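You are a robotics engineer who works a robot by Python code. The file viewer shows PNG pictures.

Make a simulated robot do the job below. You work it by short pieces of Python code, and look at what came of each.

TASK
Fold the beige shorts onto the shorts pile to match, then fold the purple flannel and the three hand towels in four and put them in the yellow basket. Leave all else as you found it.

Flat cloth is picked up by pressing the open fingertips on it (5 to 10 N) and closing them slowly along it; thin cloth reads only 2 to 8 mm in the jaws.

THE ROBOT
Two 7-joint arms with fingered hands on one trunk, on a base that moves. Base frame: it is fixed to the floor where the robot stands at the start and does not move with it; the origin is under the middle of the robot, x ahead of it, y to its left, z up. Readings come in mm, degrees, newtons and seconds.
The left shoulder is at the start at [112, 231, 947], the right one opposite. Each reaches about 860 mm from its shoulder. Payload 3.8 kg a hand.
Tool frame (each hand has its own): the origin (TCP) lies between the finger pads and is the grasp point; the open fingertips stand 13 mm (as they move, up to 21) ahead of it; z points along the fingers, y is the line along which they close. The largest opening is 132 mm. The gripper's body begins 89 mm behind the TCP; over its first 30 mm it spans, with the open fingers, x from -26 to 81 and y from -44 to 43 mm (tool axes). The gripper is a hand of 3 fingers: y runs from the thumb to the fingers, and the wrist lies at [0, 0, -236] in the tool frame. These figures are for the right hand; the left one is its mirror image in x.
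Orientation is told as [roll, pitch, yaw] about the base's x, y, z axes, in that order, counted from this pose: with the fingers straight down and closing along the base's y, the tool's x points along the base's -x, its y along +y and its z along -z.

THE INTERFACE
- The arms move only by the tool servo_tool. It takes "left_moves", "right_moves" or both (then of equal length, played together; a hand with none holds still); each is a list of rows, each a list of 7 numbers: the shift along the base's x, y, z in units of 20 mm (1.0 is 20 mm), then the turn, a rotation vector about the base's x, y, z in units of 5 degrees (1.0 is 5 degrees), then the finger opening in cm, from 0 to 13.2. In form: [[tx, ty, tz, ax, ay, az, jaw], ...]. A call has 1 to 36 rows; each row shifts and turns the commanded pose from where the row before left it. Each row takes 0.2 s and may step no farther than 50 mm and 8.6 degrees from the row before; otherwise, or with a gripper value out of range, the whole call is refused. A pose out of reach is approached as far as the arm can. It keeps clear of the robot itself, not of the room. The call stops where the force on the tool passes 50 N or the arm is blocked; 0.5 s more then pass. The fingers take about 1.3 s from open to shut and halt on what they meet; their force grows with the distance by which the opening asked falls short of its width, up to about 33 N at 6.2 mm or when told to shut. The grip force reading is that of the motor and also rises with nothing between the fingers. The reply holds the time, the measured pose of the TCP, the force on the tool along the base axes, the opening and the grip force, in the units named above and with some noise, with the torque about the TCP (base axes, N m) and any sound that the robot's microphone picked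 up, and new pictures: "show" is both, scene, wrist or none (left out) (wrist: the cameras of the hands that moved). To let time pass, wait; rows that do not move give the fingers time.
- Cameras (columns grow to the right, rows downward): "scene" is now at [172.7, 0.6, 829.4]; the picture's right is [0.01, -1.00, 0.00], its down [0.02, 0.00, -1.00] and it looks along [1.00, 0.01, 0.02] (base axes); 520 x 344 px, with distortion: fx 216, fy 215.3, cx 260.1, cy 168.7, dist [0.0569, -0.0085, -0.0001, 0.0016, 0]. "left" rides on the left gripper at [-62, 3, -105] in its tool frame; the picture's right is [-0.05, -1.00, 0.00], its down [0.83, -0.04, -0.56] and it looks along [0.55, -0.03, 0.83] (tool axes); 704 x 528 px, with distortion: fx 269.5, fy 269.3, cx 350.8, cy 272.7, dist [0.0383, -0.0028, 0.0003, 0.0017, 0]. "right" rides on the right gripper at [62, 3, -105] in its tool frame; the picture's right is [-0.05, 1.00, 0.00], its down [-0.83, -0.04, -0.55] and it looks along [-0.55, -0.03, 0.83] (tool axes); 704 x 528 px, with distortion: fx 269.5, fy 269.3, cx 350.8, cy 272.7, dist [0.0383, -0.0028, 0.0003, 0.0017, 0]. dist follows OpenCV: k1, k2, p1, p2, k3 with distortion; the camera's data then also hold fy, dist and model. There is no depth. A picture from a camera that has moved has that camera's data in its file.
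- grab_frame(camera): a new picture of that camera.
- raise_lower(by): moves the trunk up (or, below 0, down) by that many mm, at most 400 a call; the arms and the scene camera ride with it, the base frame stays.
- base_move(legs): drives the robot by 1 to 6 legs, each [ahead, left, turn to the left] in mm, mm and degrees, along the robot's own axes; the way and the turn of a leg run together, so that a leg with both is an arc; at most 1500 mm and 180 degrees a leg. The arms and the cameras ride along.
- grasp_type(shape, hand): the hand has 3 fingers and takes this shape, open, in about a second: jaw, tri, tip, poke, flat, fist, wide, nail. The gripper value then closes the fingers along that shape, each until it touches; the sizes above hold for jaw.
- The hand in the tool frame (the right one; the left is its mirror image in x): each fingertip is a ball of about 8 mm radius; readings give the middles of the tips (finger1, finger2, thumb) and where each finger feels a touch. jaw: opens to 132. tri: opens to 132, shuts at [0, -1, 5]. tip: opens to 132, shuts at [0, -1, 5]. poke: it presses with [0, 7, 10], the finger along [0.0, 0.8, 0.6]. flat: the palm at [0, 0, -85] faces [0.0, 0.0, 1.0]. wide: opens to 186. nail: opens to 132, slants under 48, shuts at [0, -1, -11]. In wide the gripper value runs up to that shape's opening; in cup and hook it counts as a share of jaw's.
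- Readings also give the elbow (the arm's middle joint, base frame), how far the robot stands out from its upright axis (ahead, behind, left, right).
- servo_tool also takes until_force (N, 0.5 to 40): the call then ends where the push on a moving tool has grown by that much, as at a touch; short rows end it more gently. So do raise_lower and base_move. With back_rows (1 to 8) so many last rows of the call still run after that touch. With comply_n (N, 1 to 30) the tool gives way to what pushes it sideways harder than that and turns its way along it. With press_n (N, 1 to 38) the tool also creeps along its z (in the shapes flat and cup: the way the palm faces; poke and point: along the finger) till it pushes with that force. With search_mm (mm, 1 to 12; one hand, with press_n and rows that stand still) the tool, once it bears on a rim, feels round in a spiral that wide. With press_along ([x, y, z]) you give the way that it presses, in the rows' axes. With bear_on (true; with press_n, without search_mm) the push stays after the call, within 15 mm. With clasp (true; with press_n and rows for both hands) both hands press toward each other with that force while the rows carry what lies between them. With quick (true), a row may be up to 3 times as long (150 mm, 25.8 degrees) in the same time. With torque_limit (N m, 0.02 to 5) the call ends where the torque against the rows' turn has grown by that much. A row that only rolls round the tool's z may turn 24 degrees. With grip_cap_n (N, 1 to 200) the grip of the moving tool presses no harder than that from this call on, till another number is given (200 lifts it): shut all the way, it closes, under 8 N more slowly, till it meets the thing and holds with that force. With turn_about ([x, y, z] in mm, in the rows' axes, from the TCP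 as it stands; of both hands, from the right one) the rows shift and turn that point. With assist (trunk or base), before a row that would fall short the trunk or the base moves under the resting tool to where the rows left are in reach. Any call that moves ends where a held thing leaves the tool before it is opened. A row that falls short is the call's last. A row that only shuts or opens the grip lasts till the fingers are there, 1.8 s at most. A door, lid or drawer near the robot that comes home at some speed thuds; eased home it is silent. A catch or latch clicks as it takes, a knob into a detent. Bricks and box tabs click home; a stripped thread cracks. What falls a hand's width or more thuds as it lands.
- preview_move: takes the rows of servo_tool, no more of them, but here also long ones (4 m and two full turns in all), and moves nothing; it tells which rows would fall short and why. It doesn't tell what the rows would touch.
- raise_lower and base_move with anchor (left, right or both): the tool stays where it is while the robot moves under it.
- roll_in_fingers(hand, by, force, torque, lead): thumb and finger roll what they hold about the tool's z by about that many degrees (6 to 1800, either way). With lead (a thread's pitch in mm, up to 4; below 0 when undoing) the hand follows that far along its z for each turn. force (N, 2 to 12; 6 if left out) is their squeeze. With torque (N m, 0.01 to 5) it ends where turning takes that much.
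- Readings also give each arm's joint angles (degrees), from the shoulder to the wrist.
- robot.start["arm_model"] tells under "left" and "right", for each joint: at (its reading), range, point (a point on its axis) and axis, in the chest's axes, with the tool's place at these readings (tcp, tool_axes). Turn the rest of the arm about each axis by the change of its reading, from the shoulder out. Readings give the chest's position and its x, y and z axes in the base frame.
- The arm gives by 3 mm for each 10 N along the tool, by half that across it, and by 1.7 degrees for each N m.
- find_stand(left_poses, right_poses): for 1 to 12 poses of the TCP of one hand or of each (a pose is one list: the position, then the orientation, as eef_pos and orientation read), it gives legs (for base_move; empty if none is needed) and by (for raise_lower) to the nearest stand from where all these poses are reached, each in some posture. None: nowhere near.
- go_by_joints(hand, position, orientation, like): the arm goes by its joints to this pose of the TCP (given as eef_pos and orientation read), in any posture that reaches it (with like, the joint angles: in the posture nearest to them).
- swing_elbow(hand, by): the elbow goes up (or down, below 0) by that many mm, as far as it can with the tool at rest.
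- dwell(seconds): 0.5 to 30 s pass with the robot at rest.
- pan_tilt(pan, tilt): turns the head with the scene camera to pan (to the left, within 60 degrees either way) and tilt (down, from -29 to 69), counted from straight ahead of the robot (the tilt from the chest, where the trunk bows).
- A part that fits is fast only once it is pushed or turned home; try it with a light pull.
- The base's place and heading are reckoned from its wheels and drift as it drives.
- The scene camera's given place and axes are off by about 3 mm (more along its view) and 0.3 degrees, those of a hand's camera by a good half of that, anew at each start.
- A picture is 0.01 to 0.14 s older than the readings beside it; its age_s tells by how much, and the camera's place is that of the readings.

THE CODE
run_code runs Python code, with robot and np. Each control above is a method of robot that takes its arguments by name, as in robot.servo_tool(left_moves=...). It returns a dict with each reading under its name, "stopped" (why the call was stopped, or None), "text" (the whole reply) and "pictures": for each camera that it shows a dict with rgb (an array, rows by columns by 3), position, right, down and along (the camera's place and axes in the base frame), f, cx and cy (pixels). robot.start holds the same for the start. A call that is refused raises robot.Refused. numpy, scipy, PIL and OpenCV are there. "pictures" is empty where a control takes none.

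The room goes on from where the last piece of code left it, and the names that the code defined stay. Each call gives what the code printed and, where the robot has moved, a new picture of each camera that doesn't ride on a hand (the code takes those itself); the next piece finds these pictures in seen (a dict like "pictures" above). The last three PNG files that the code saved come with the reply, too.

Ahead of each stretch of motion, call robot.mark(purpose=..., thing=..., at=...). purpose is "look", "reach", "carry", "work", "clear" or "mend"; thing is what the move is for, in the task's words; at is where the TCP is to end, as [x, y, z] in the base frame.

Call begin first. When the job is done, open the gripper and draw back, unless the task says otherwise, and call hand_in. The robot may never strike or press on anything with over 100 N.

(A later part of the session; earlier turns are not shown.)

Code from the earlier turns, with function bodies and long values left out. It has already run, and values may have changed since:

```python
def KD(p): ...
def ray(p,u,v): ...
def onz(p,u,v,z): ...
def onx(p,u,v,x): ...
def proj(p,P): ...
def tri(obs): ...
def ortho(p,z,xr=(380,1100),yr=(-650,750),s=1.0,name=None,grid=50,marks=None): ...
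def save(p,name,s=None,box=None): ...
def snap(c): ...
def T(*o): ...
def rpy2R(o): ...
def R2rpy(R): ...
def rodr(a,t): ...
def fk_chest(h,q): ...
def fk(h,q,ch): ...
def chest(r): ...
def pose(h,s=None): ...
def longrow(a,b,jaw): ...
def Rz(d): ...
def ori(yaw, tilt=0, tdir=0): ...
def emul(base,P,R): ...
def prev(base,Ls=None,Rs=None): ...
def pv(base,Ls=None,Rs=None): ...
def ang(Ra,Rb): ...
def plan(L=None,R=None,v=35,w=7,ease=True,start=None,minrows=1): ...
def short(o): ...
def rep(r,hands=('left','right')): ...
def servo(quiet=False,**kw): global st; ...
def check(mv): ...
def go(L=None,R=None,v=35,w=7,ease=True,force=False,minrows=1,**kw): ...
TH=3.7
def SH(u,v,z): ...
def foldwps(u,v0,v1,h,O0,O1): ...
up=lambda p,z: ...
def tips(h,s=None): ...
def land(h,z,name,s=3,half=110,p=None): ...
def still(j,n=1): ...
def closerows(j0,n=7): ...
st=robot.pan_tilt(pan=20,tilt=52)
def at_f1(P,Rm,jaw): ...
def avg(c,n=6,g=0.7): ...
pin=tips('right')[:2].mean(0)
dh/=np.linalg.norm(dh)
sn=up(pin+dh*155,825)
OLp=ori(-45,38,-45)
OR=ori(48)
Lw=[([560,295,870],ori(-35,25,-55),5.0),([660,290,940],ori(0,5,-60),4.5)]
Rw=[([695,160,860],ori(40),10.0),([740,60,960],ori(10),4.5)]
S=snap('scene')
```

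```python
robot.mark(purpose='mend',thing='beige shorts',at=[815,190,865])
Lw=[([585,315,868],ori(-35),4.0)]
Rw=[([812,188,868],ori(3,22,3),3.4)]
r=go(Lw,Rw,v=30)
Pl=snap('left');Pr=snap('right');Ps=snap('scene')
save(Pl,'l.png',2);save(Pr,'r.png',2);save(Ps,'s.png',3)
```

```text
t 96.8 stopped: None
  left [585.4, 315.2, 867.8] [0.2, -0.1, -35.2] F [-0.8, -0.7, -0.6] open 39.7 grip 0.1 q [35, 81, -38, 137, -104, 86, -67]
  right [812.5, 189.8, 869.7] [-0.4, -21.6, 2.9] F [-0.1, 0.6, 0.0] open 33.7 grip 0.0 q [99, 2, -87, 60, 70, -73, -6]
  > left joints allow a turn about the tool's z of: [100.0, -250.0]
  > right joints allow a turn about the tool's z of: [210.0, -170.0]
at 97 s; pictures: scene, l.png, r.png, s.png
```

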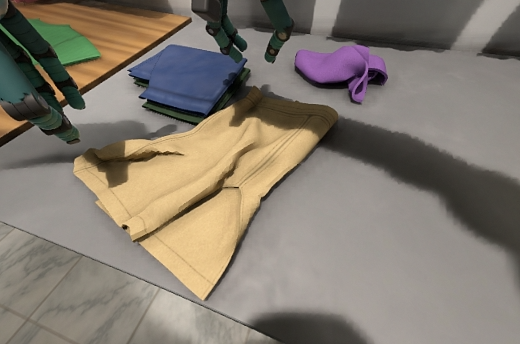

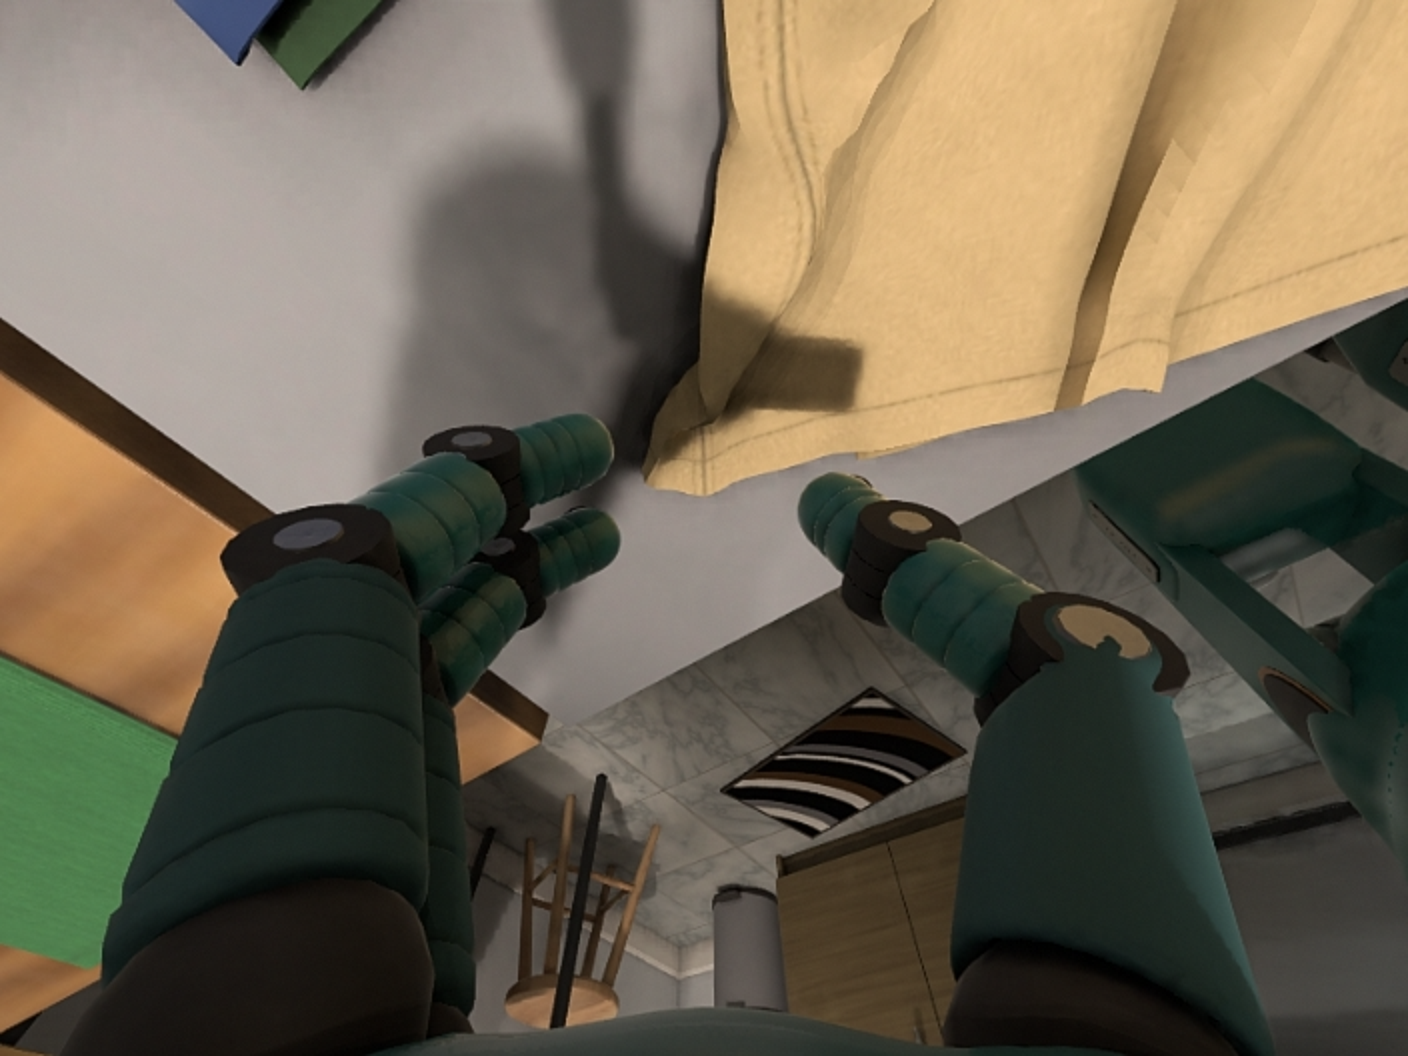

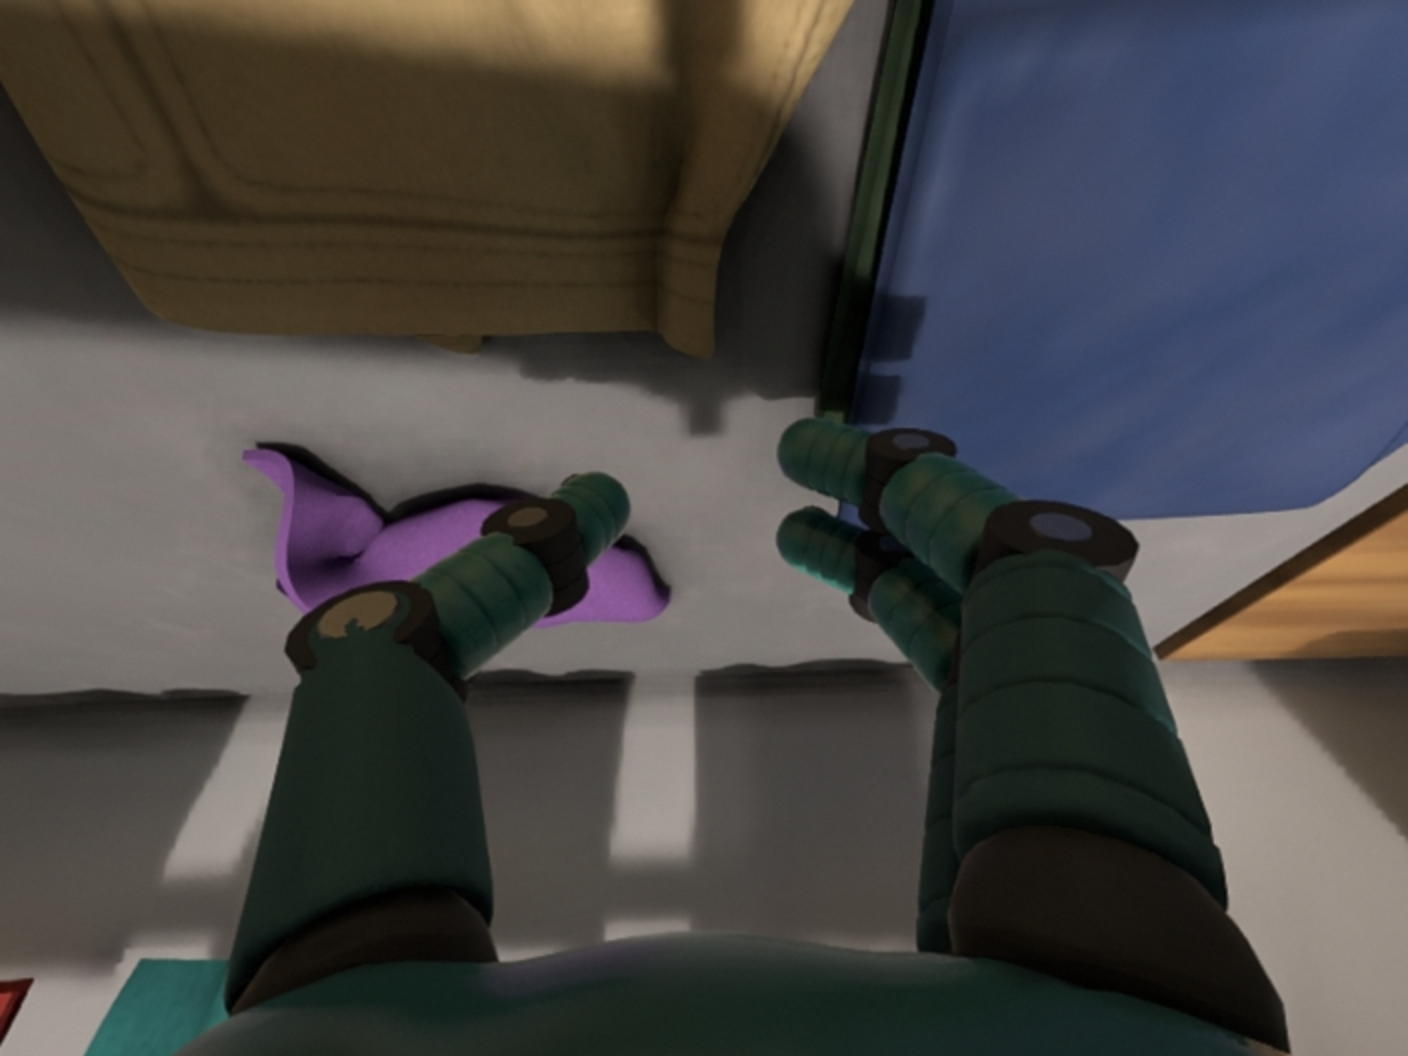

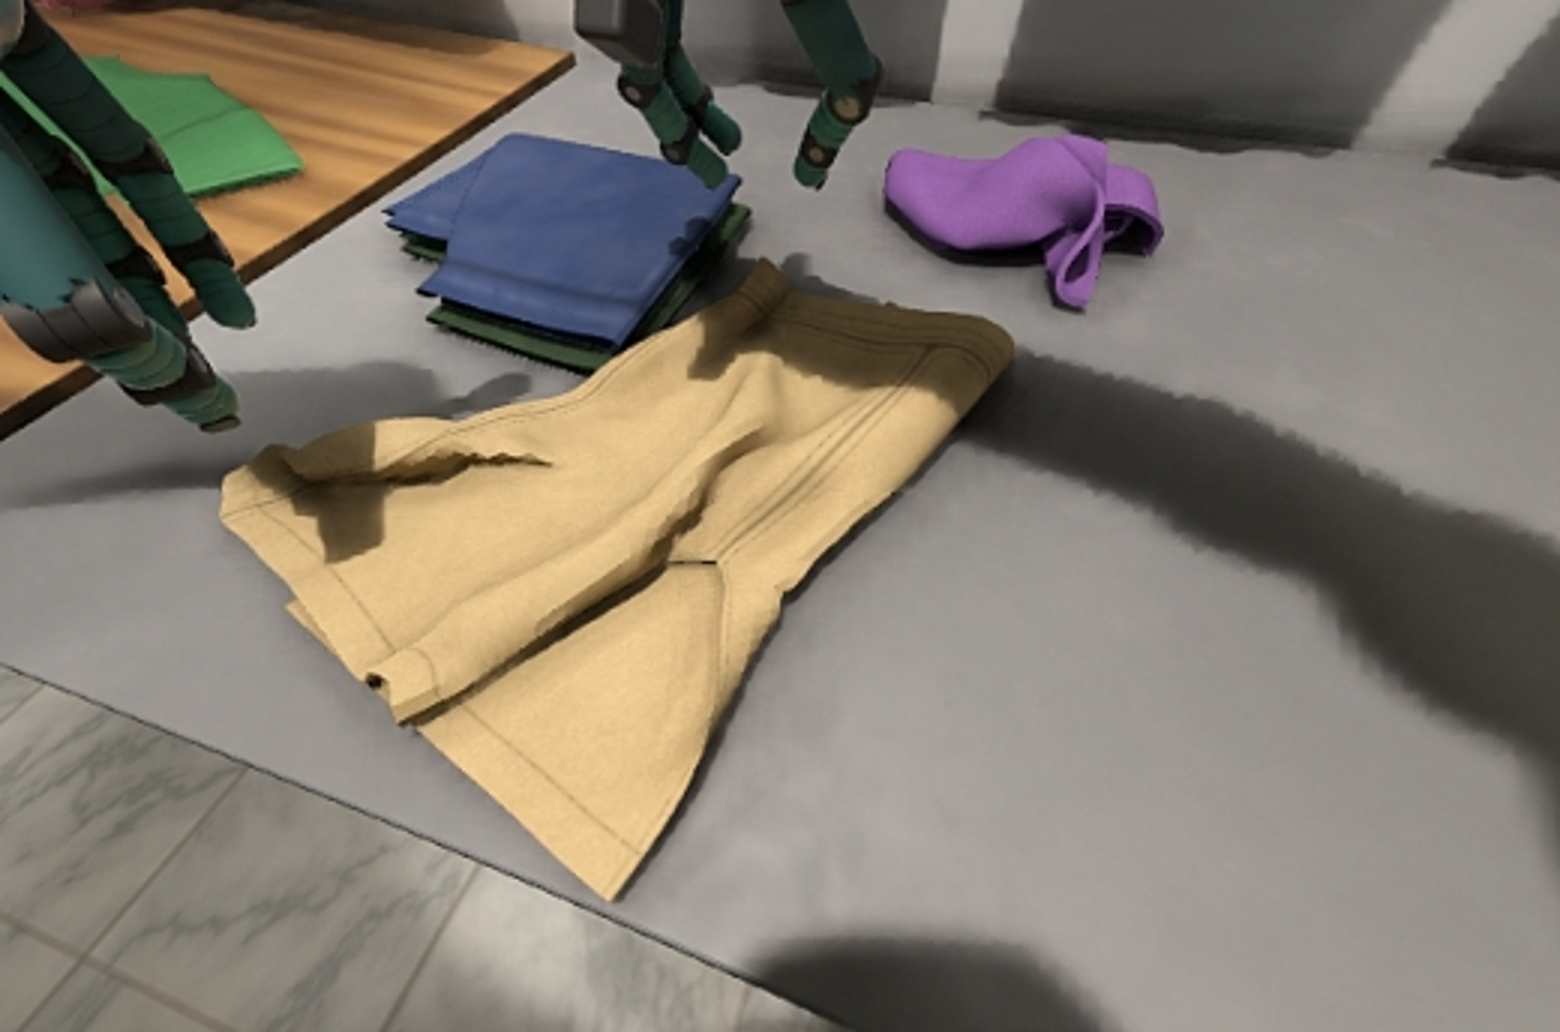

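```python
print('waist tip');T((Pr,712,358,2),(Ps,763,256,3))
print('waist band base');T((Pr,724,238,2),(Ps,738,291,3))
print('waist band crease');T((Pr,660,333,2),(Ps,787,287,3))
print('hem seam');T((Pl,704,495,2),(Ps,221,517,3))
print('hem flap');T((Pl,644,479,2),(Ps,221,478,3))
print('kink');T((Pl,712,422,2),(Ps,308,484,3))
print('flap top');T((Pl,695,365,2),(Ps,275,444,3))
print('bottom hem outer');T((Pl,861,458,2),(Ps,285,607,3))
save(avg('left'),'l.png',box=(290,100,450,260));save(avg('scene'),'z.png',box=(60,115,200,205))
```

```text
waist tip
[818.3 192.1 808.7] [1.9 0.6]
waist band base
[787.5 194.5 803. ] [2.7 0.7]
waist band crease
[821.5 176.6 790.3] [0.2 0.1]
hem seam
[554.1 333.  792.1] [1.1 0.9]
hem flap
[570.6 349.  793.4] [1.2 0.9]
kink
[580.1 313.4 795.3] [4.9 3. ]
flap top
[592.6 311.7 813.9] [15.9  8.6]
bottom hem outer
[533.1 277.1 785.8] [0.9 0.7]
at 97 s; pictures: l.png, z.png
```

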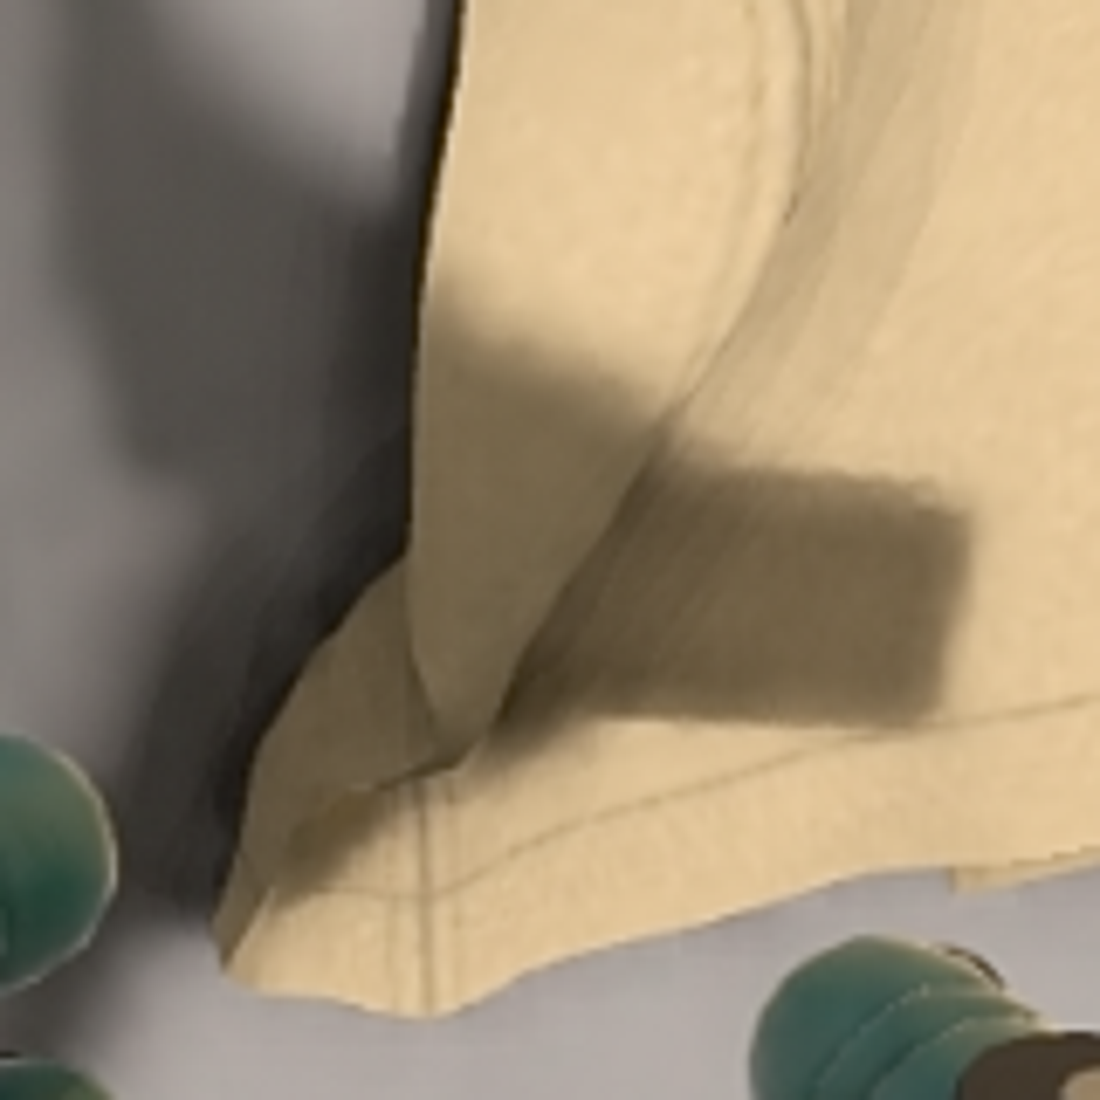

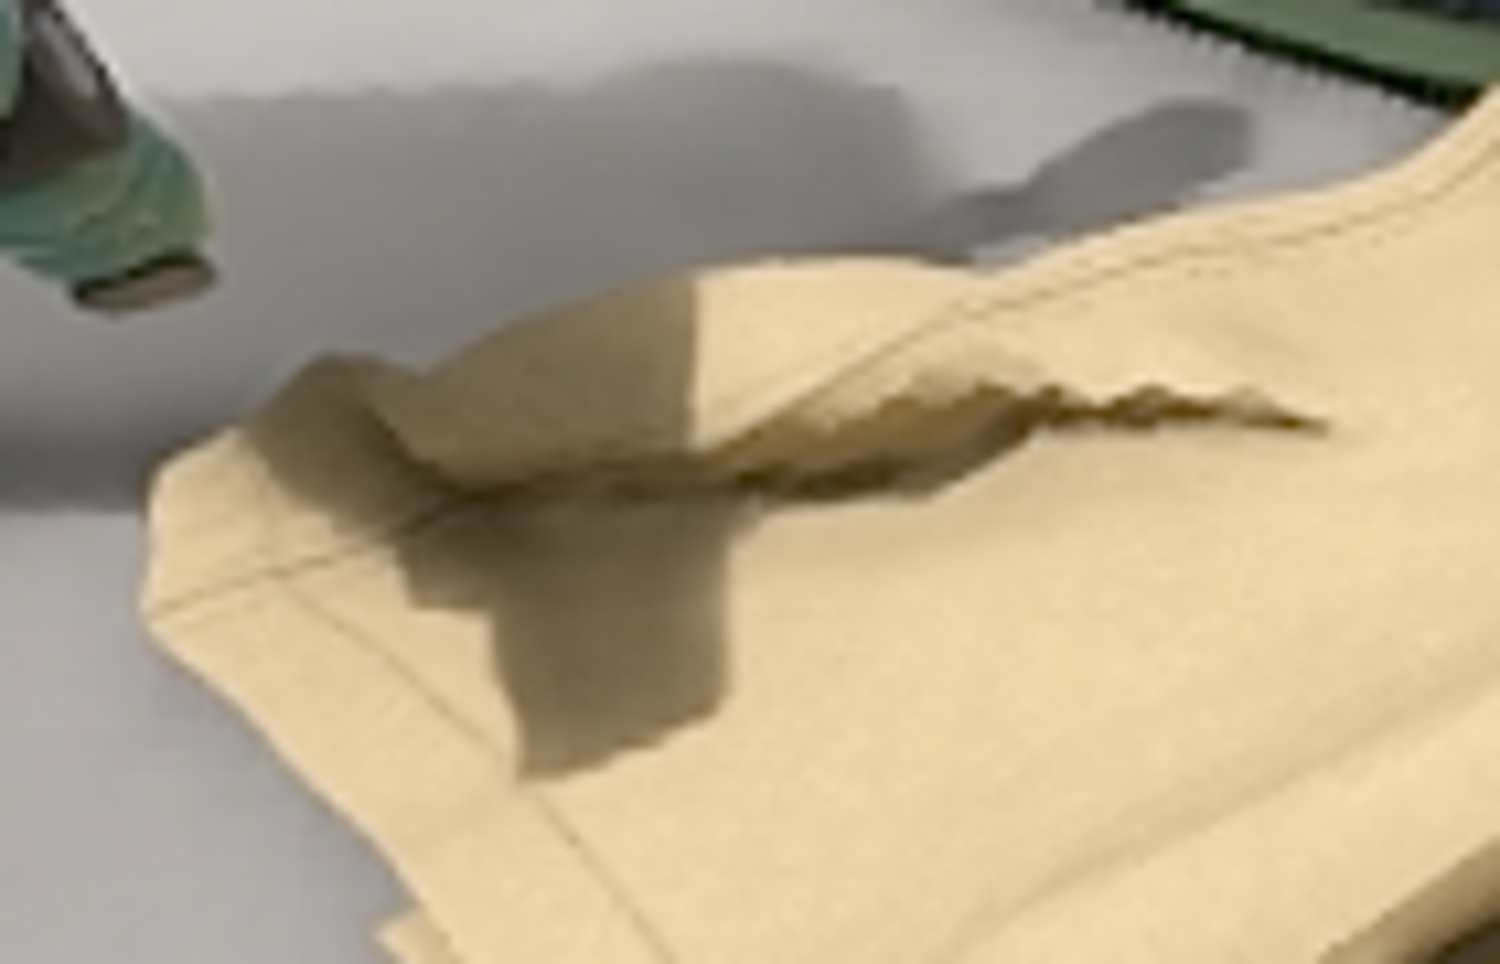

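```python
ORw=ori(3,22,3);OLh=ori(-37)
r=go([([571,321,803],OLh,4.0)],[([803,188,805],ORw,3.4)],v=16)
r=servo(left_moves=still(4.0,3),press_n=4)
save(snap('left'),'l0.png',box=(200,130,500,355))
r=servo(left_moves=closerows(4.0,6),press_n=4,grip_cap_n=9)
r=servo(right_moves=closerows(3.4,4),grip_cap_n=9)
print(st['left_fingertips'],st['right_fingertips'],st['left_opening'],st['left_grip_force'])
save(avg('left'),'l.png',box=(200,130,500,355));save(avg('right'),'r.png',box=(200,130,500,355))
```

```text
t 98.9 stopped: None
  left [569.6, 322.1, 802.6] [-0.1, 0.0, -36.6] F [-0.5, 0.3, -0.1] open 39.7 grip 0.0 q [28, 78, -43, 134, -115, 80, -70]
  right [803.4, 186.8, 805.2] [0.3, -22.0, 2.6] F [0.1, -0.8, 0.9] open 33.6 grip 0.1 q [94, 0, -92, 58, 66, -68, -3]
  > left joints allow a turn about the tool's z of: [100.0, -260.0]
  > right joints allow a turn about the tool's z of: [210.0, -170.0]
t 99.8 stopped: None
  left [569.6, 322.1, 798.7] [0.0, 0.0, -36.6] F [0.6, 1.0, 1.1] open 39.7 grip 0.1 q [28, 78, -43, 134, -116, 80, -70]
  > left joints allow a turn about the tool's z of: [100.0, -260.0]
t 103.7 stopped: None
  left [569.8, 320.4, 793.4] [-0.1, 0.0, -36.7] F [-0.1, -0.4, 5.8] open 7.9 grip 8.4 q [27, 77, -44, 133, -117, 80, -70]
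  > left joints allow a turn about the tool's z of: [100.0, -270.0]
t 106.2 stopped: None
  right [803.0, 186.7, 805.6] [0.3, -22.0, 2.6] F [0.5, -0.6, -0.8] open 8.4 grip 9.3 q [94, -1, -92, 58, 66, -68, -3]
  > right joints allow a turn about the tool's z of: [210.0, -170.0]
[[-12.2, 8.2, 4.6], [11.2, 8.8, 3.9], [-0.2, -7.1, 1.8]] [[12.2, 9.6, 4.0], [-12.4, 8.1, 2.9], [0.3, -8.3, 2.4]] 7.8 8.6
at 106 s; pictures: scene, l0.png, l.png, r.png
```

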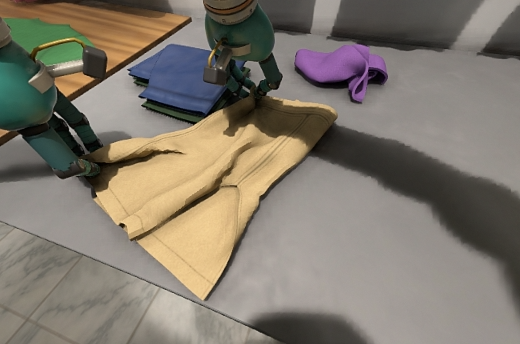

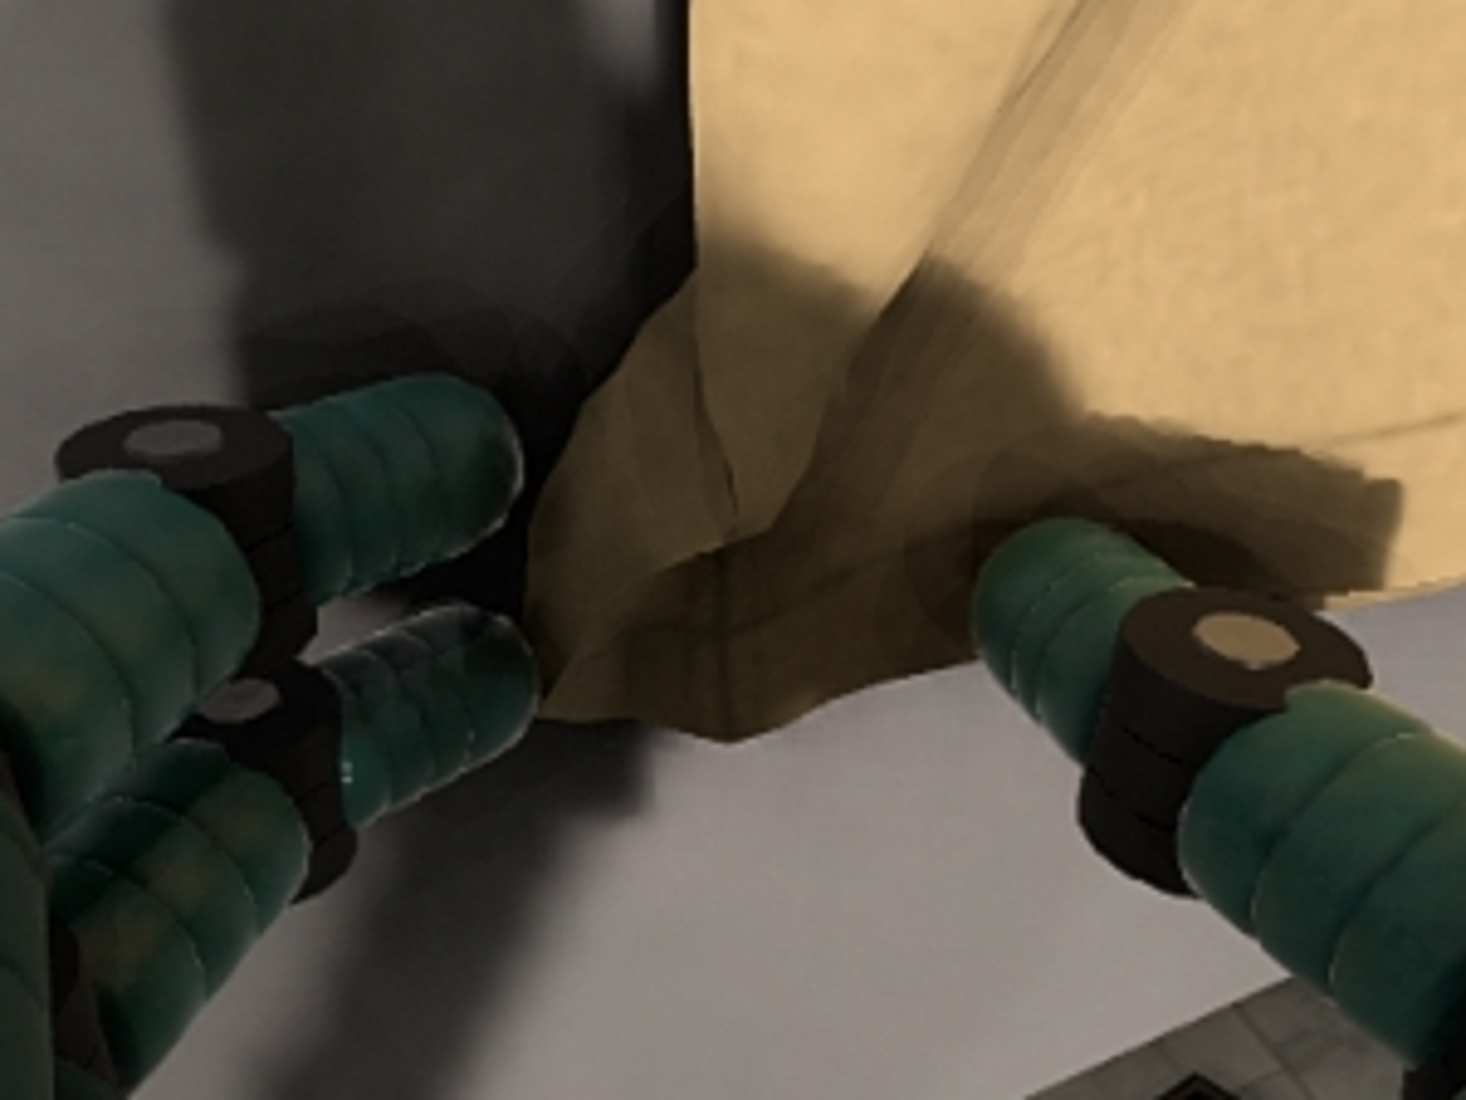

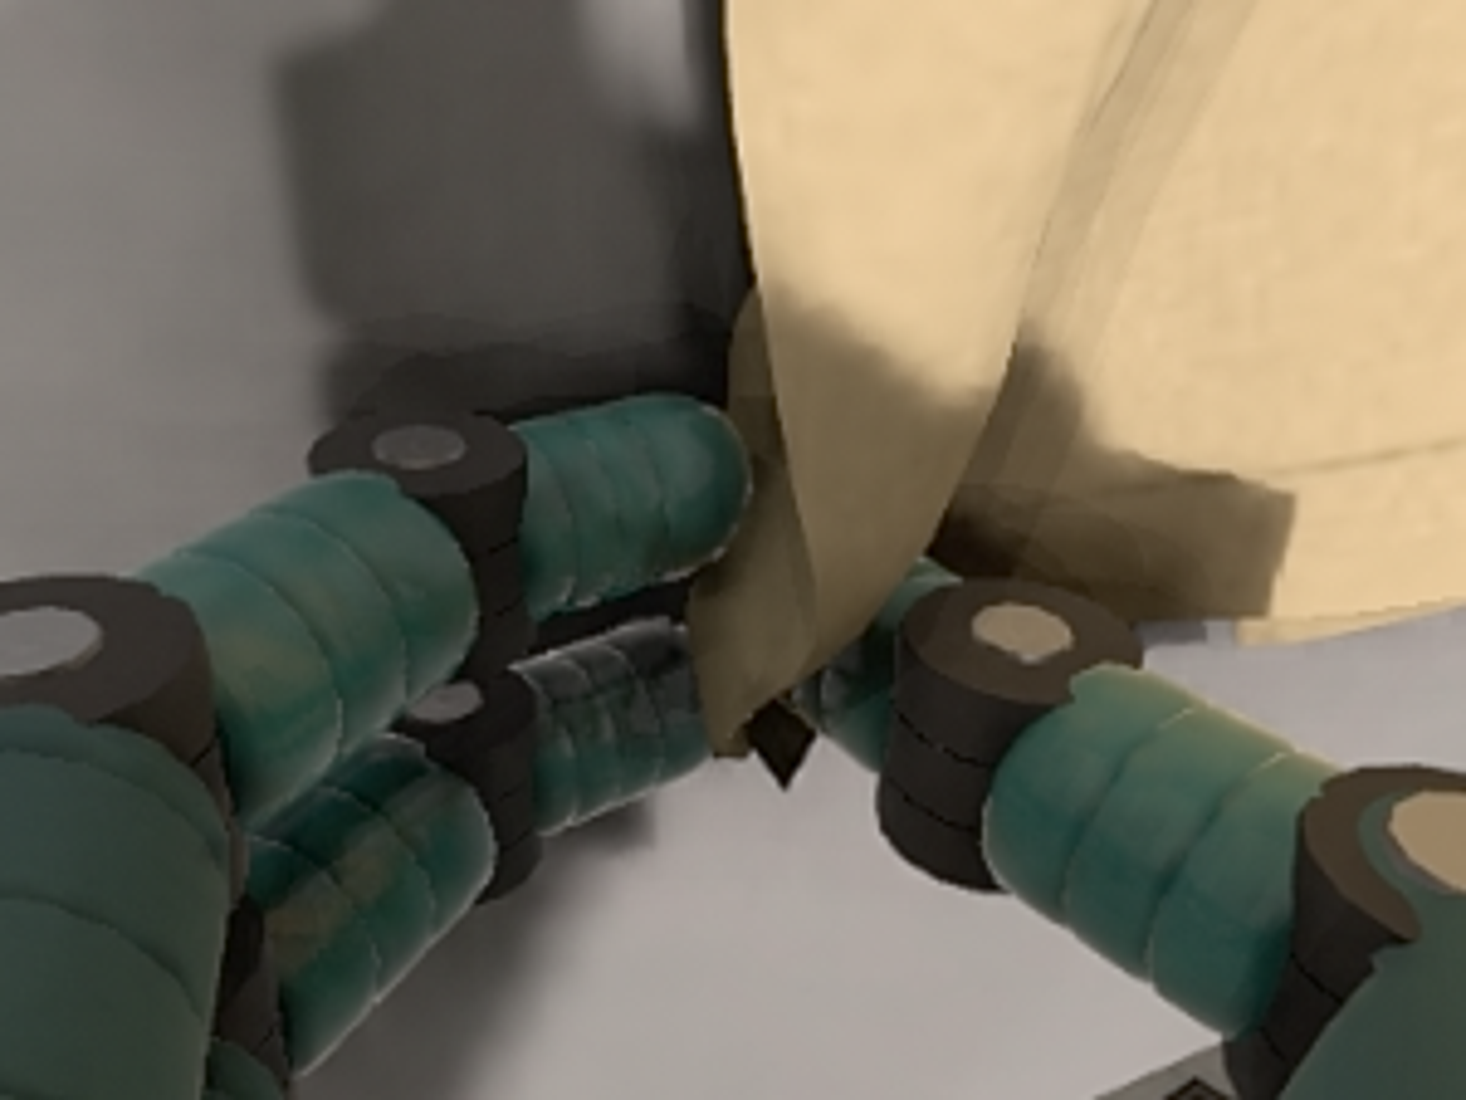

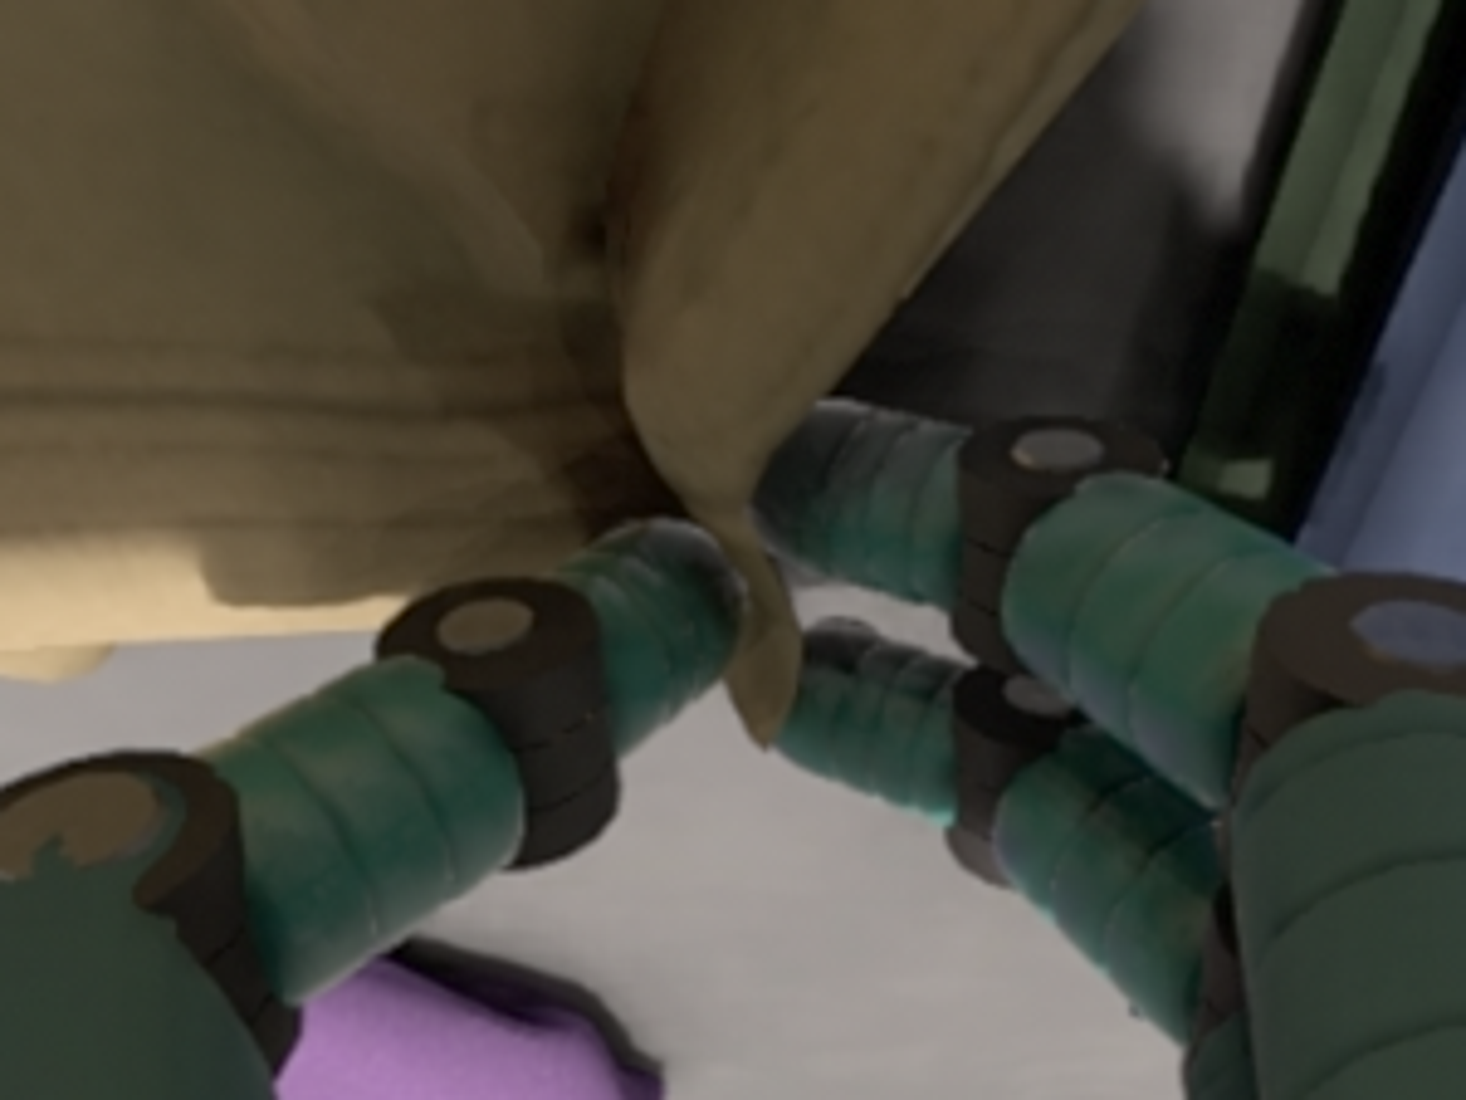

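```python
Lw=[([572,290,860],ori(-30)),([580,200,950],ori(-18)),([590,80,985],ori(-8)),([596,-60,965],ori(0)),([600,-170,900],ori(TH)),([602,-205,855],ori(TH))]
Rw=[([815,170,860],ori(3,22,3)),([845,115,915],ori(3,20,3)),([868,50,940],ori(3,18,3)),([876,-20,925],ori(3,14,3)),([880,-85,875],ori(3,8,3)),([882,-108,840],ori(3,5,3))]
for a,b in zip(Lw,Rw): print(round(np.linalg.norm(np.array(a[0])-b[0])),end=' ')
print(check(plan(Lw,Rw,v=28)))
r=go(Lw,Rw,v=28)
print(st['left_fingertips'],st['right_fingertips'])
st=robot.pan_tilt(pan=0,tilt=52)
S=st['pictures']['scene'];save(S,'s.png',3)
ortho(S,784,xr=(480,1000),yr=(-300,400),s=2,name='o1.png')
```

```text
271 280 283 286 294 297 every row is in reach
t 111.9 stopped: None
  left [601.6, -205.1, 852.3] [-0.1, 0.3, 3.5] F [0.7, 0.6, 0.0] open 7.5 grip 8.7 q [93, -8, -78, 75, -102, 86, 11]
  right [883.2, -108.5, 838.5] [-0.1, -5.5, 3.4] F [-0.4, 0.3, 0.5] open 4.6 grip 8.9 q [87, 42, -85, 76, 86, -70, -37]
  > left joints allow a turn about the tool's z of: [180.0, -170.0]
  > right joints allow a turn about the tool's z of: [210.0, -130.0]
[[-13.0, 7.9, 3.5], [11.2, 8.8, 3.9], [0.2, -6.9, 1.8]] [[12.0, 8.3, 5.4], [-12.2, 8.2, 3.6], [0.3, -7.4, 3.1]]
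at 113 s; pictures: scene, s.png, o1.png
```

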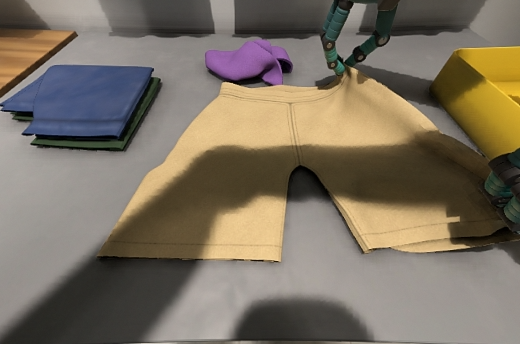

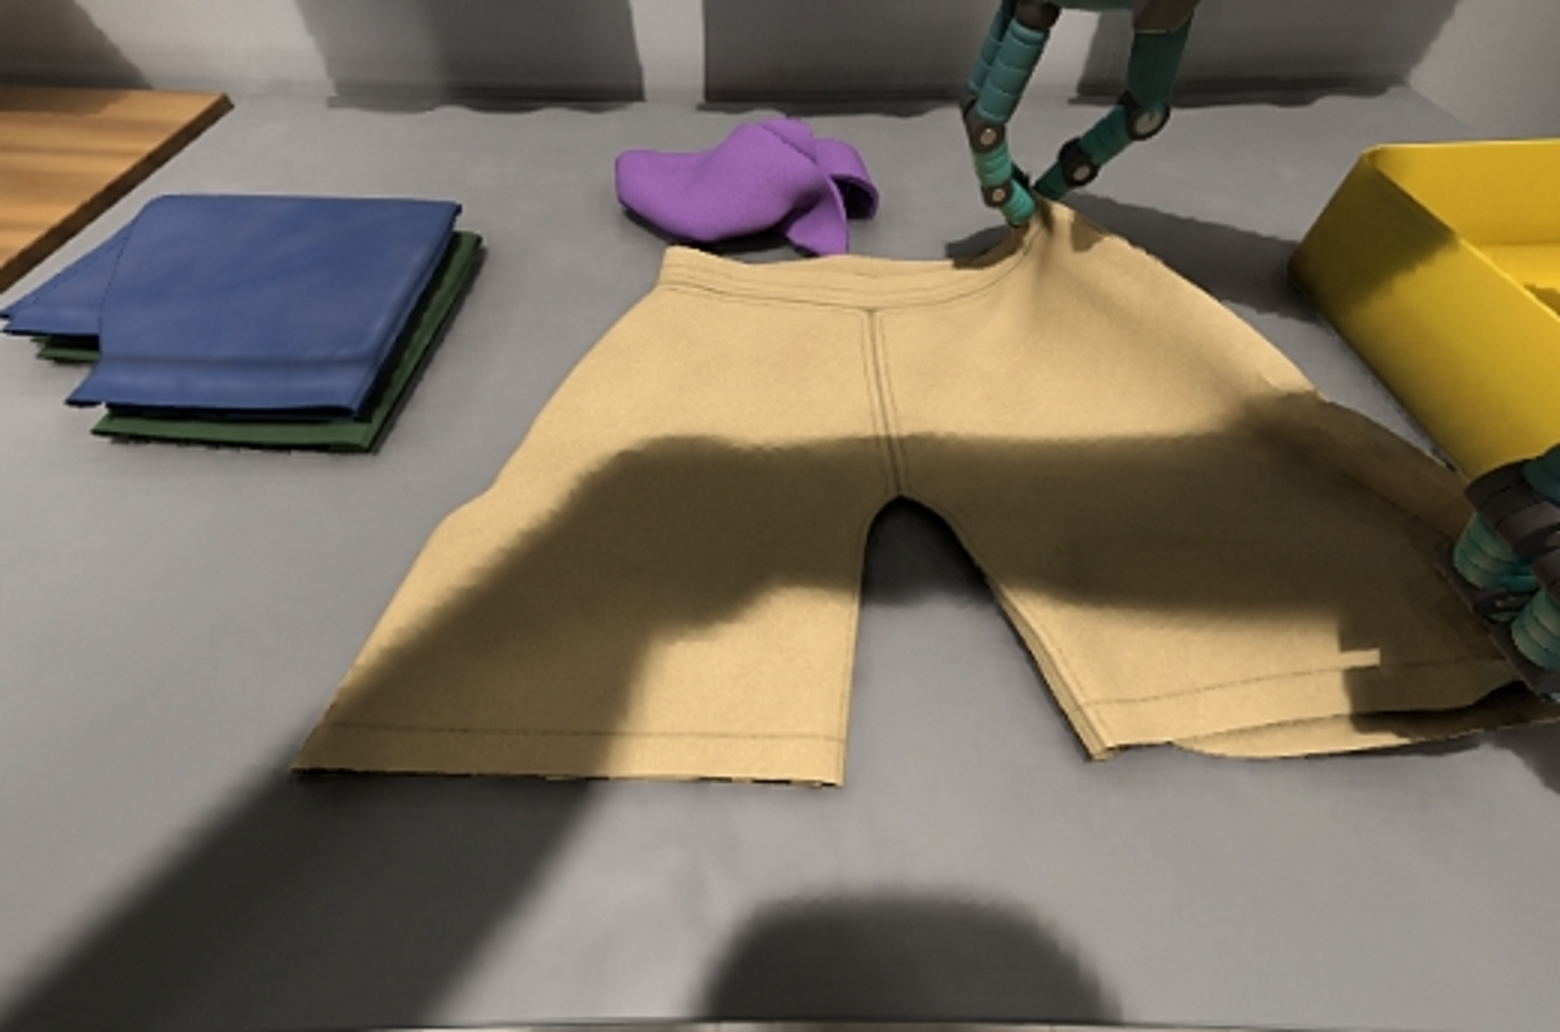

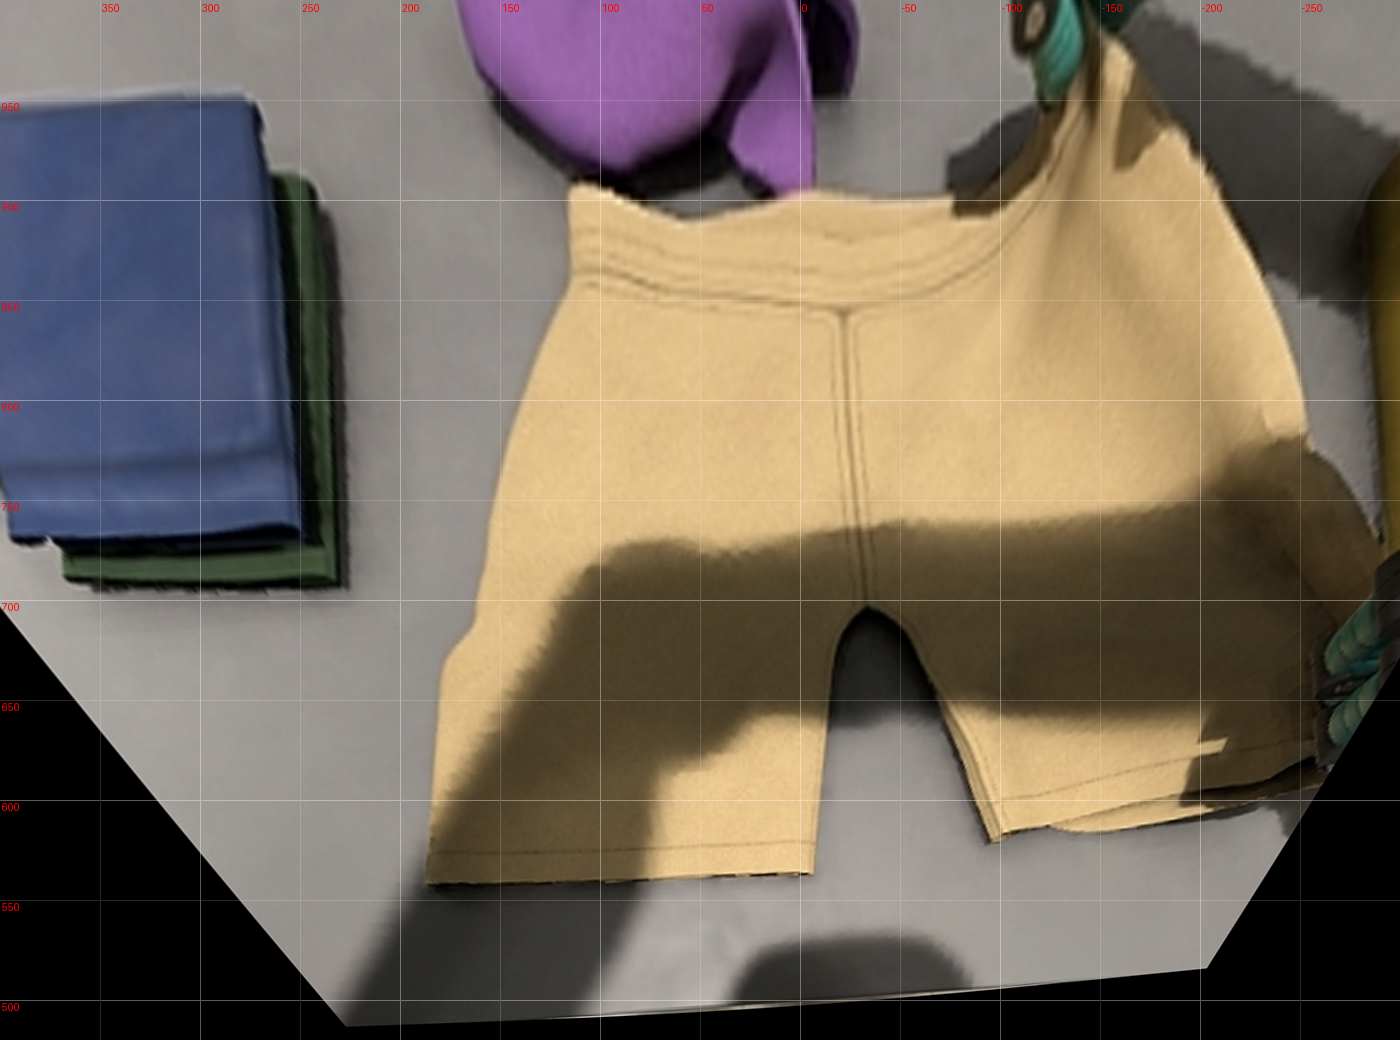

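```python
robot.mark(purpose='work',thing='beige shorts',at=[868,92,812])
Lw=[([595,-150,900],ori(TH,0,-86)),([588,-45,935],ori(TH,6,-86)),([582,45,915],ori(TH,16,-86)),([576,120,865],ori(TH,25,-86)),([573,163,816],ori(TH,28,-86))]
Rw=[([880,-72,862],ori(TH,5,3)),([876,-22,875],ori(TH,5,3)),([873,25,865],ori(TH,6,3)),([870,68,840],ori(TH,7,3)),([868,92,812],ori(TH,8,3))]
for a,b in zip(Lw,Rw): print(round(np.linalg.norm(np.array(a[0])-b[0])),end=' ')
r=go(Lw,Rw,v=26)
print(st['left_fingertips'],st['right_fingertips'])
S=snap('scene');save(S,'s.png',3)
ortho(S,788,xr=(480,1000),yr=(-200,400),s=2,name='o1.png');save(snap('right'),'r.png',1.5)
```

```text
298 295 296 300 303 t 117.2 stopped: None
  left [573.7, 162.9, 816.6] [-27.8, -0.6, 3.5] F [0.7, 0.3, -0.4] open 7.1 grip 9.2 q [47, 75, -68, 136, -110, 49, -20]
  right [865.7, 93.3, 812.6] [-0.1, -7.8, 3.6] F [-0.8, 0.6, 0.9] open 4.6 grip 9.3 q [90, 9, -85, 46, 83, -70, -32]
  > left joints allow a turn about the tool's z of: [160.0, -200.0]
  > right joints allow a turn about the tool's z of: [200.0, -140.0]
[[-13.0, 7.9, 3.5], [11.9, 8.2, 3.7], [-0.3, -7.7, 2.1]] [[12.0, 8.3, 5.4], [-12.2, 8.2, 3.6], [0.3, -7.4, 3.1]]
at 117 s; pictures: scene, s.png, o1.png, r.png
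```

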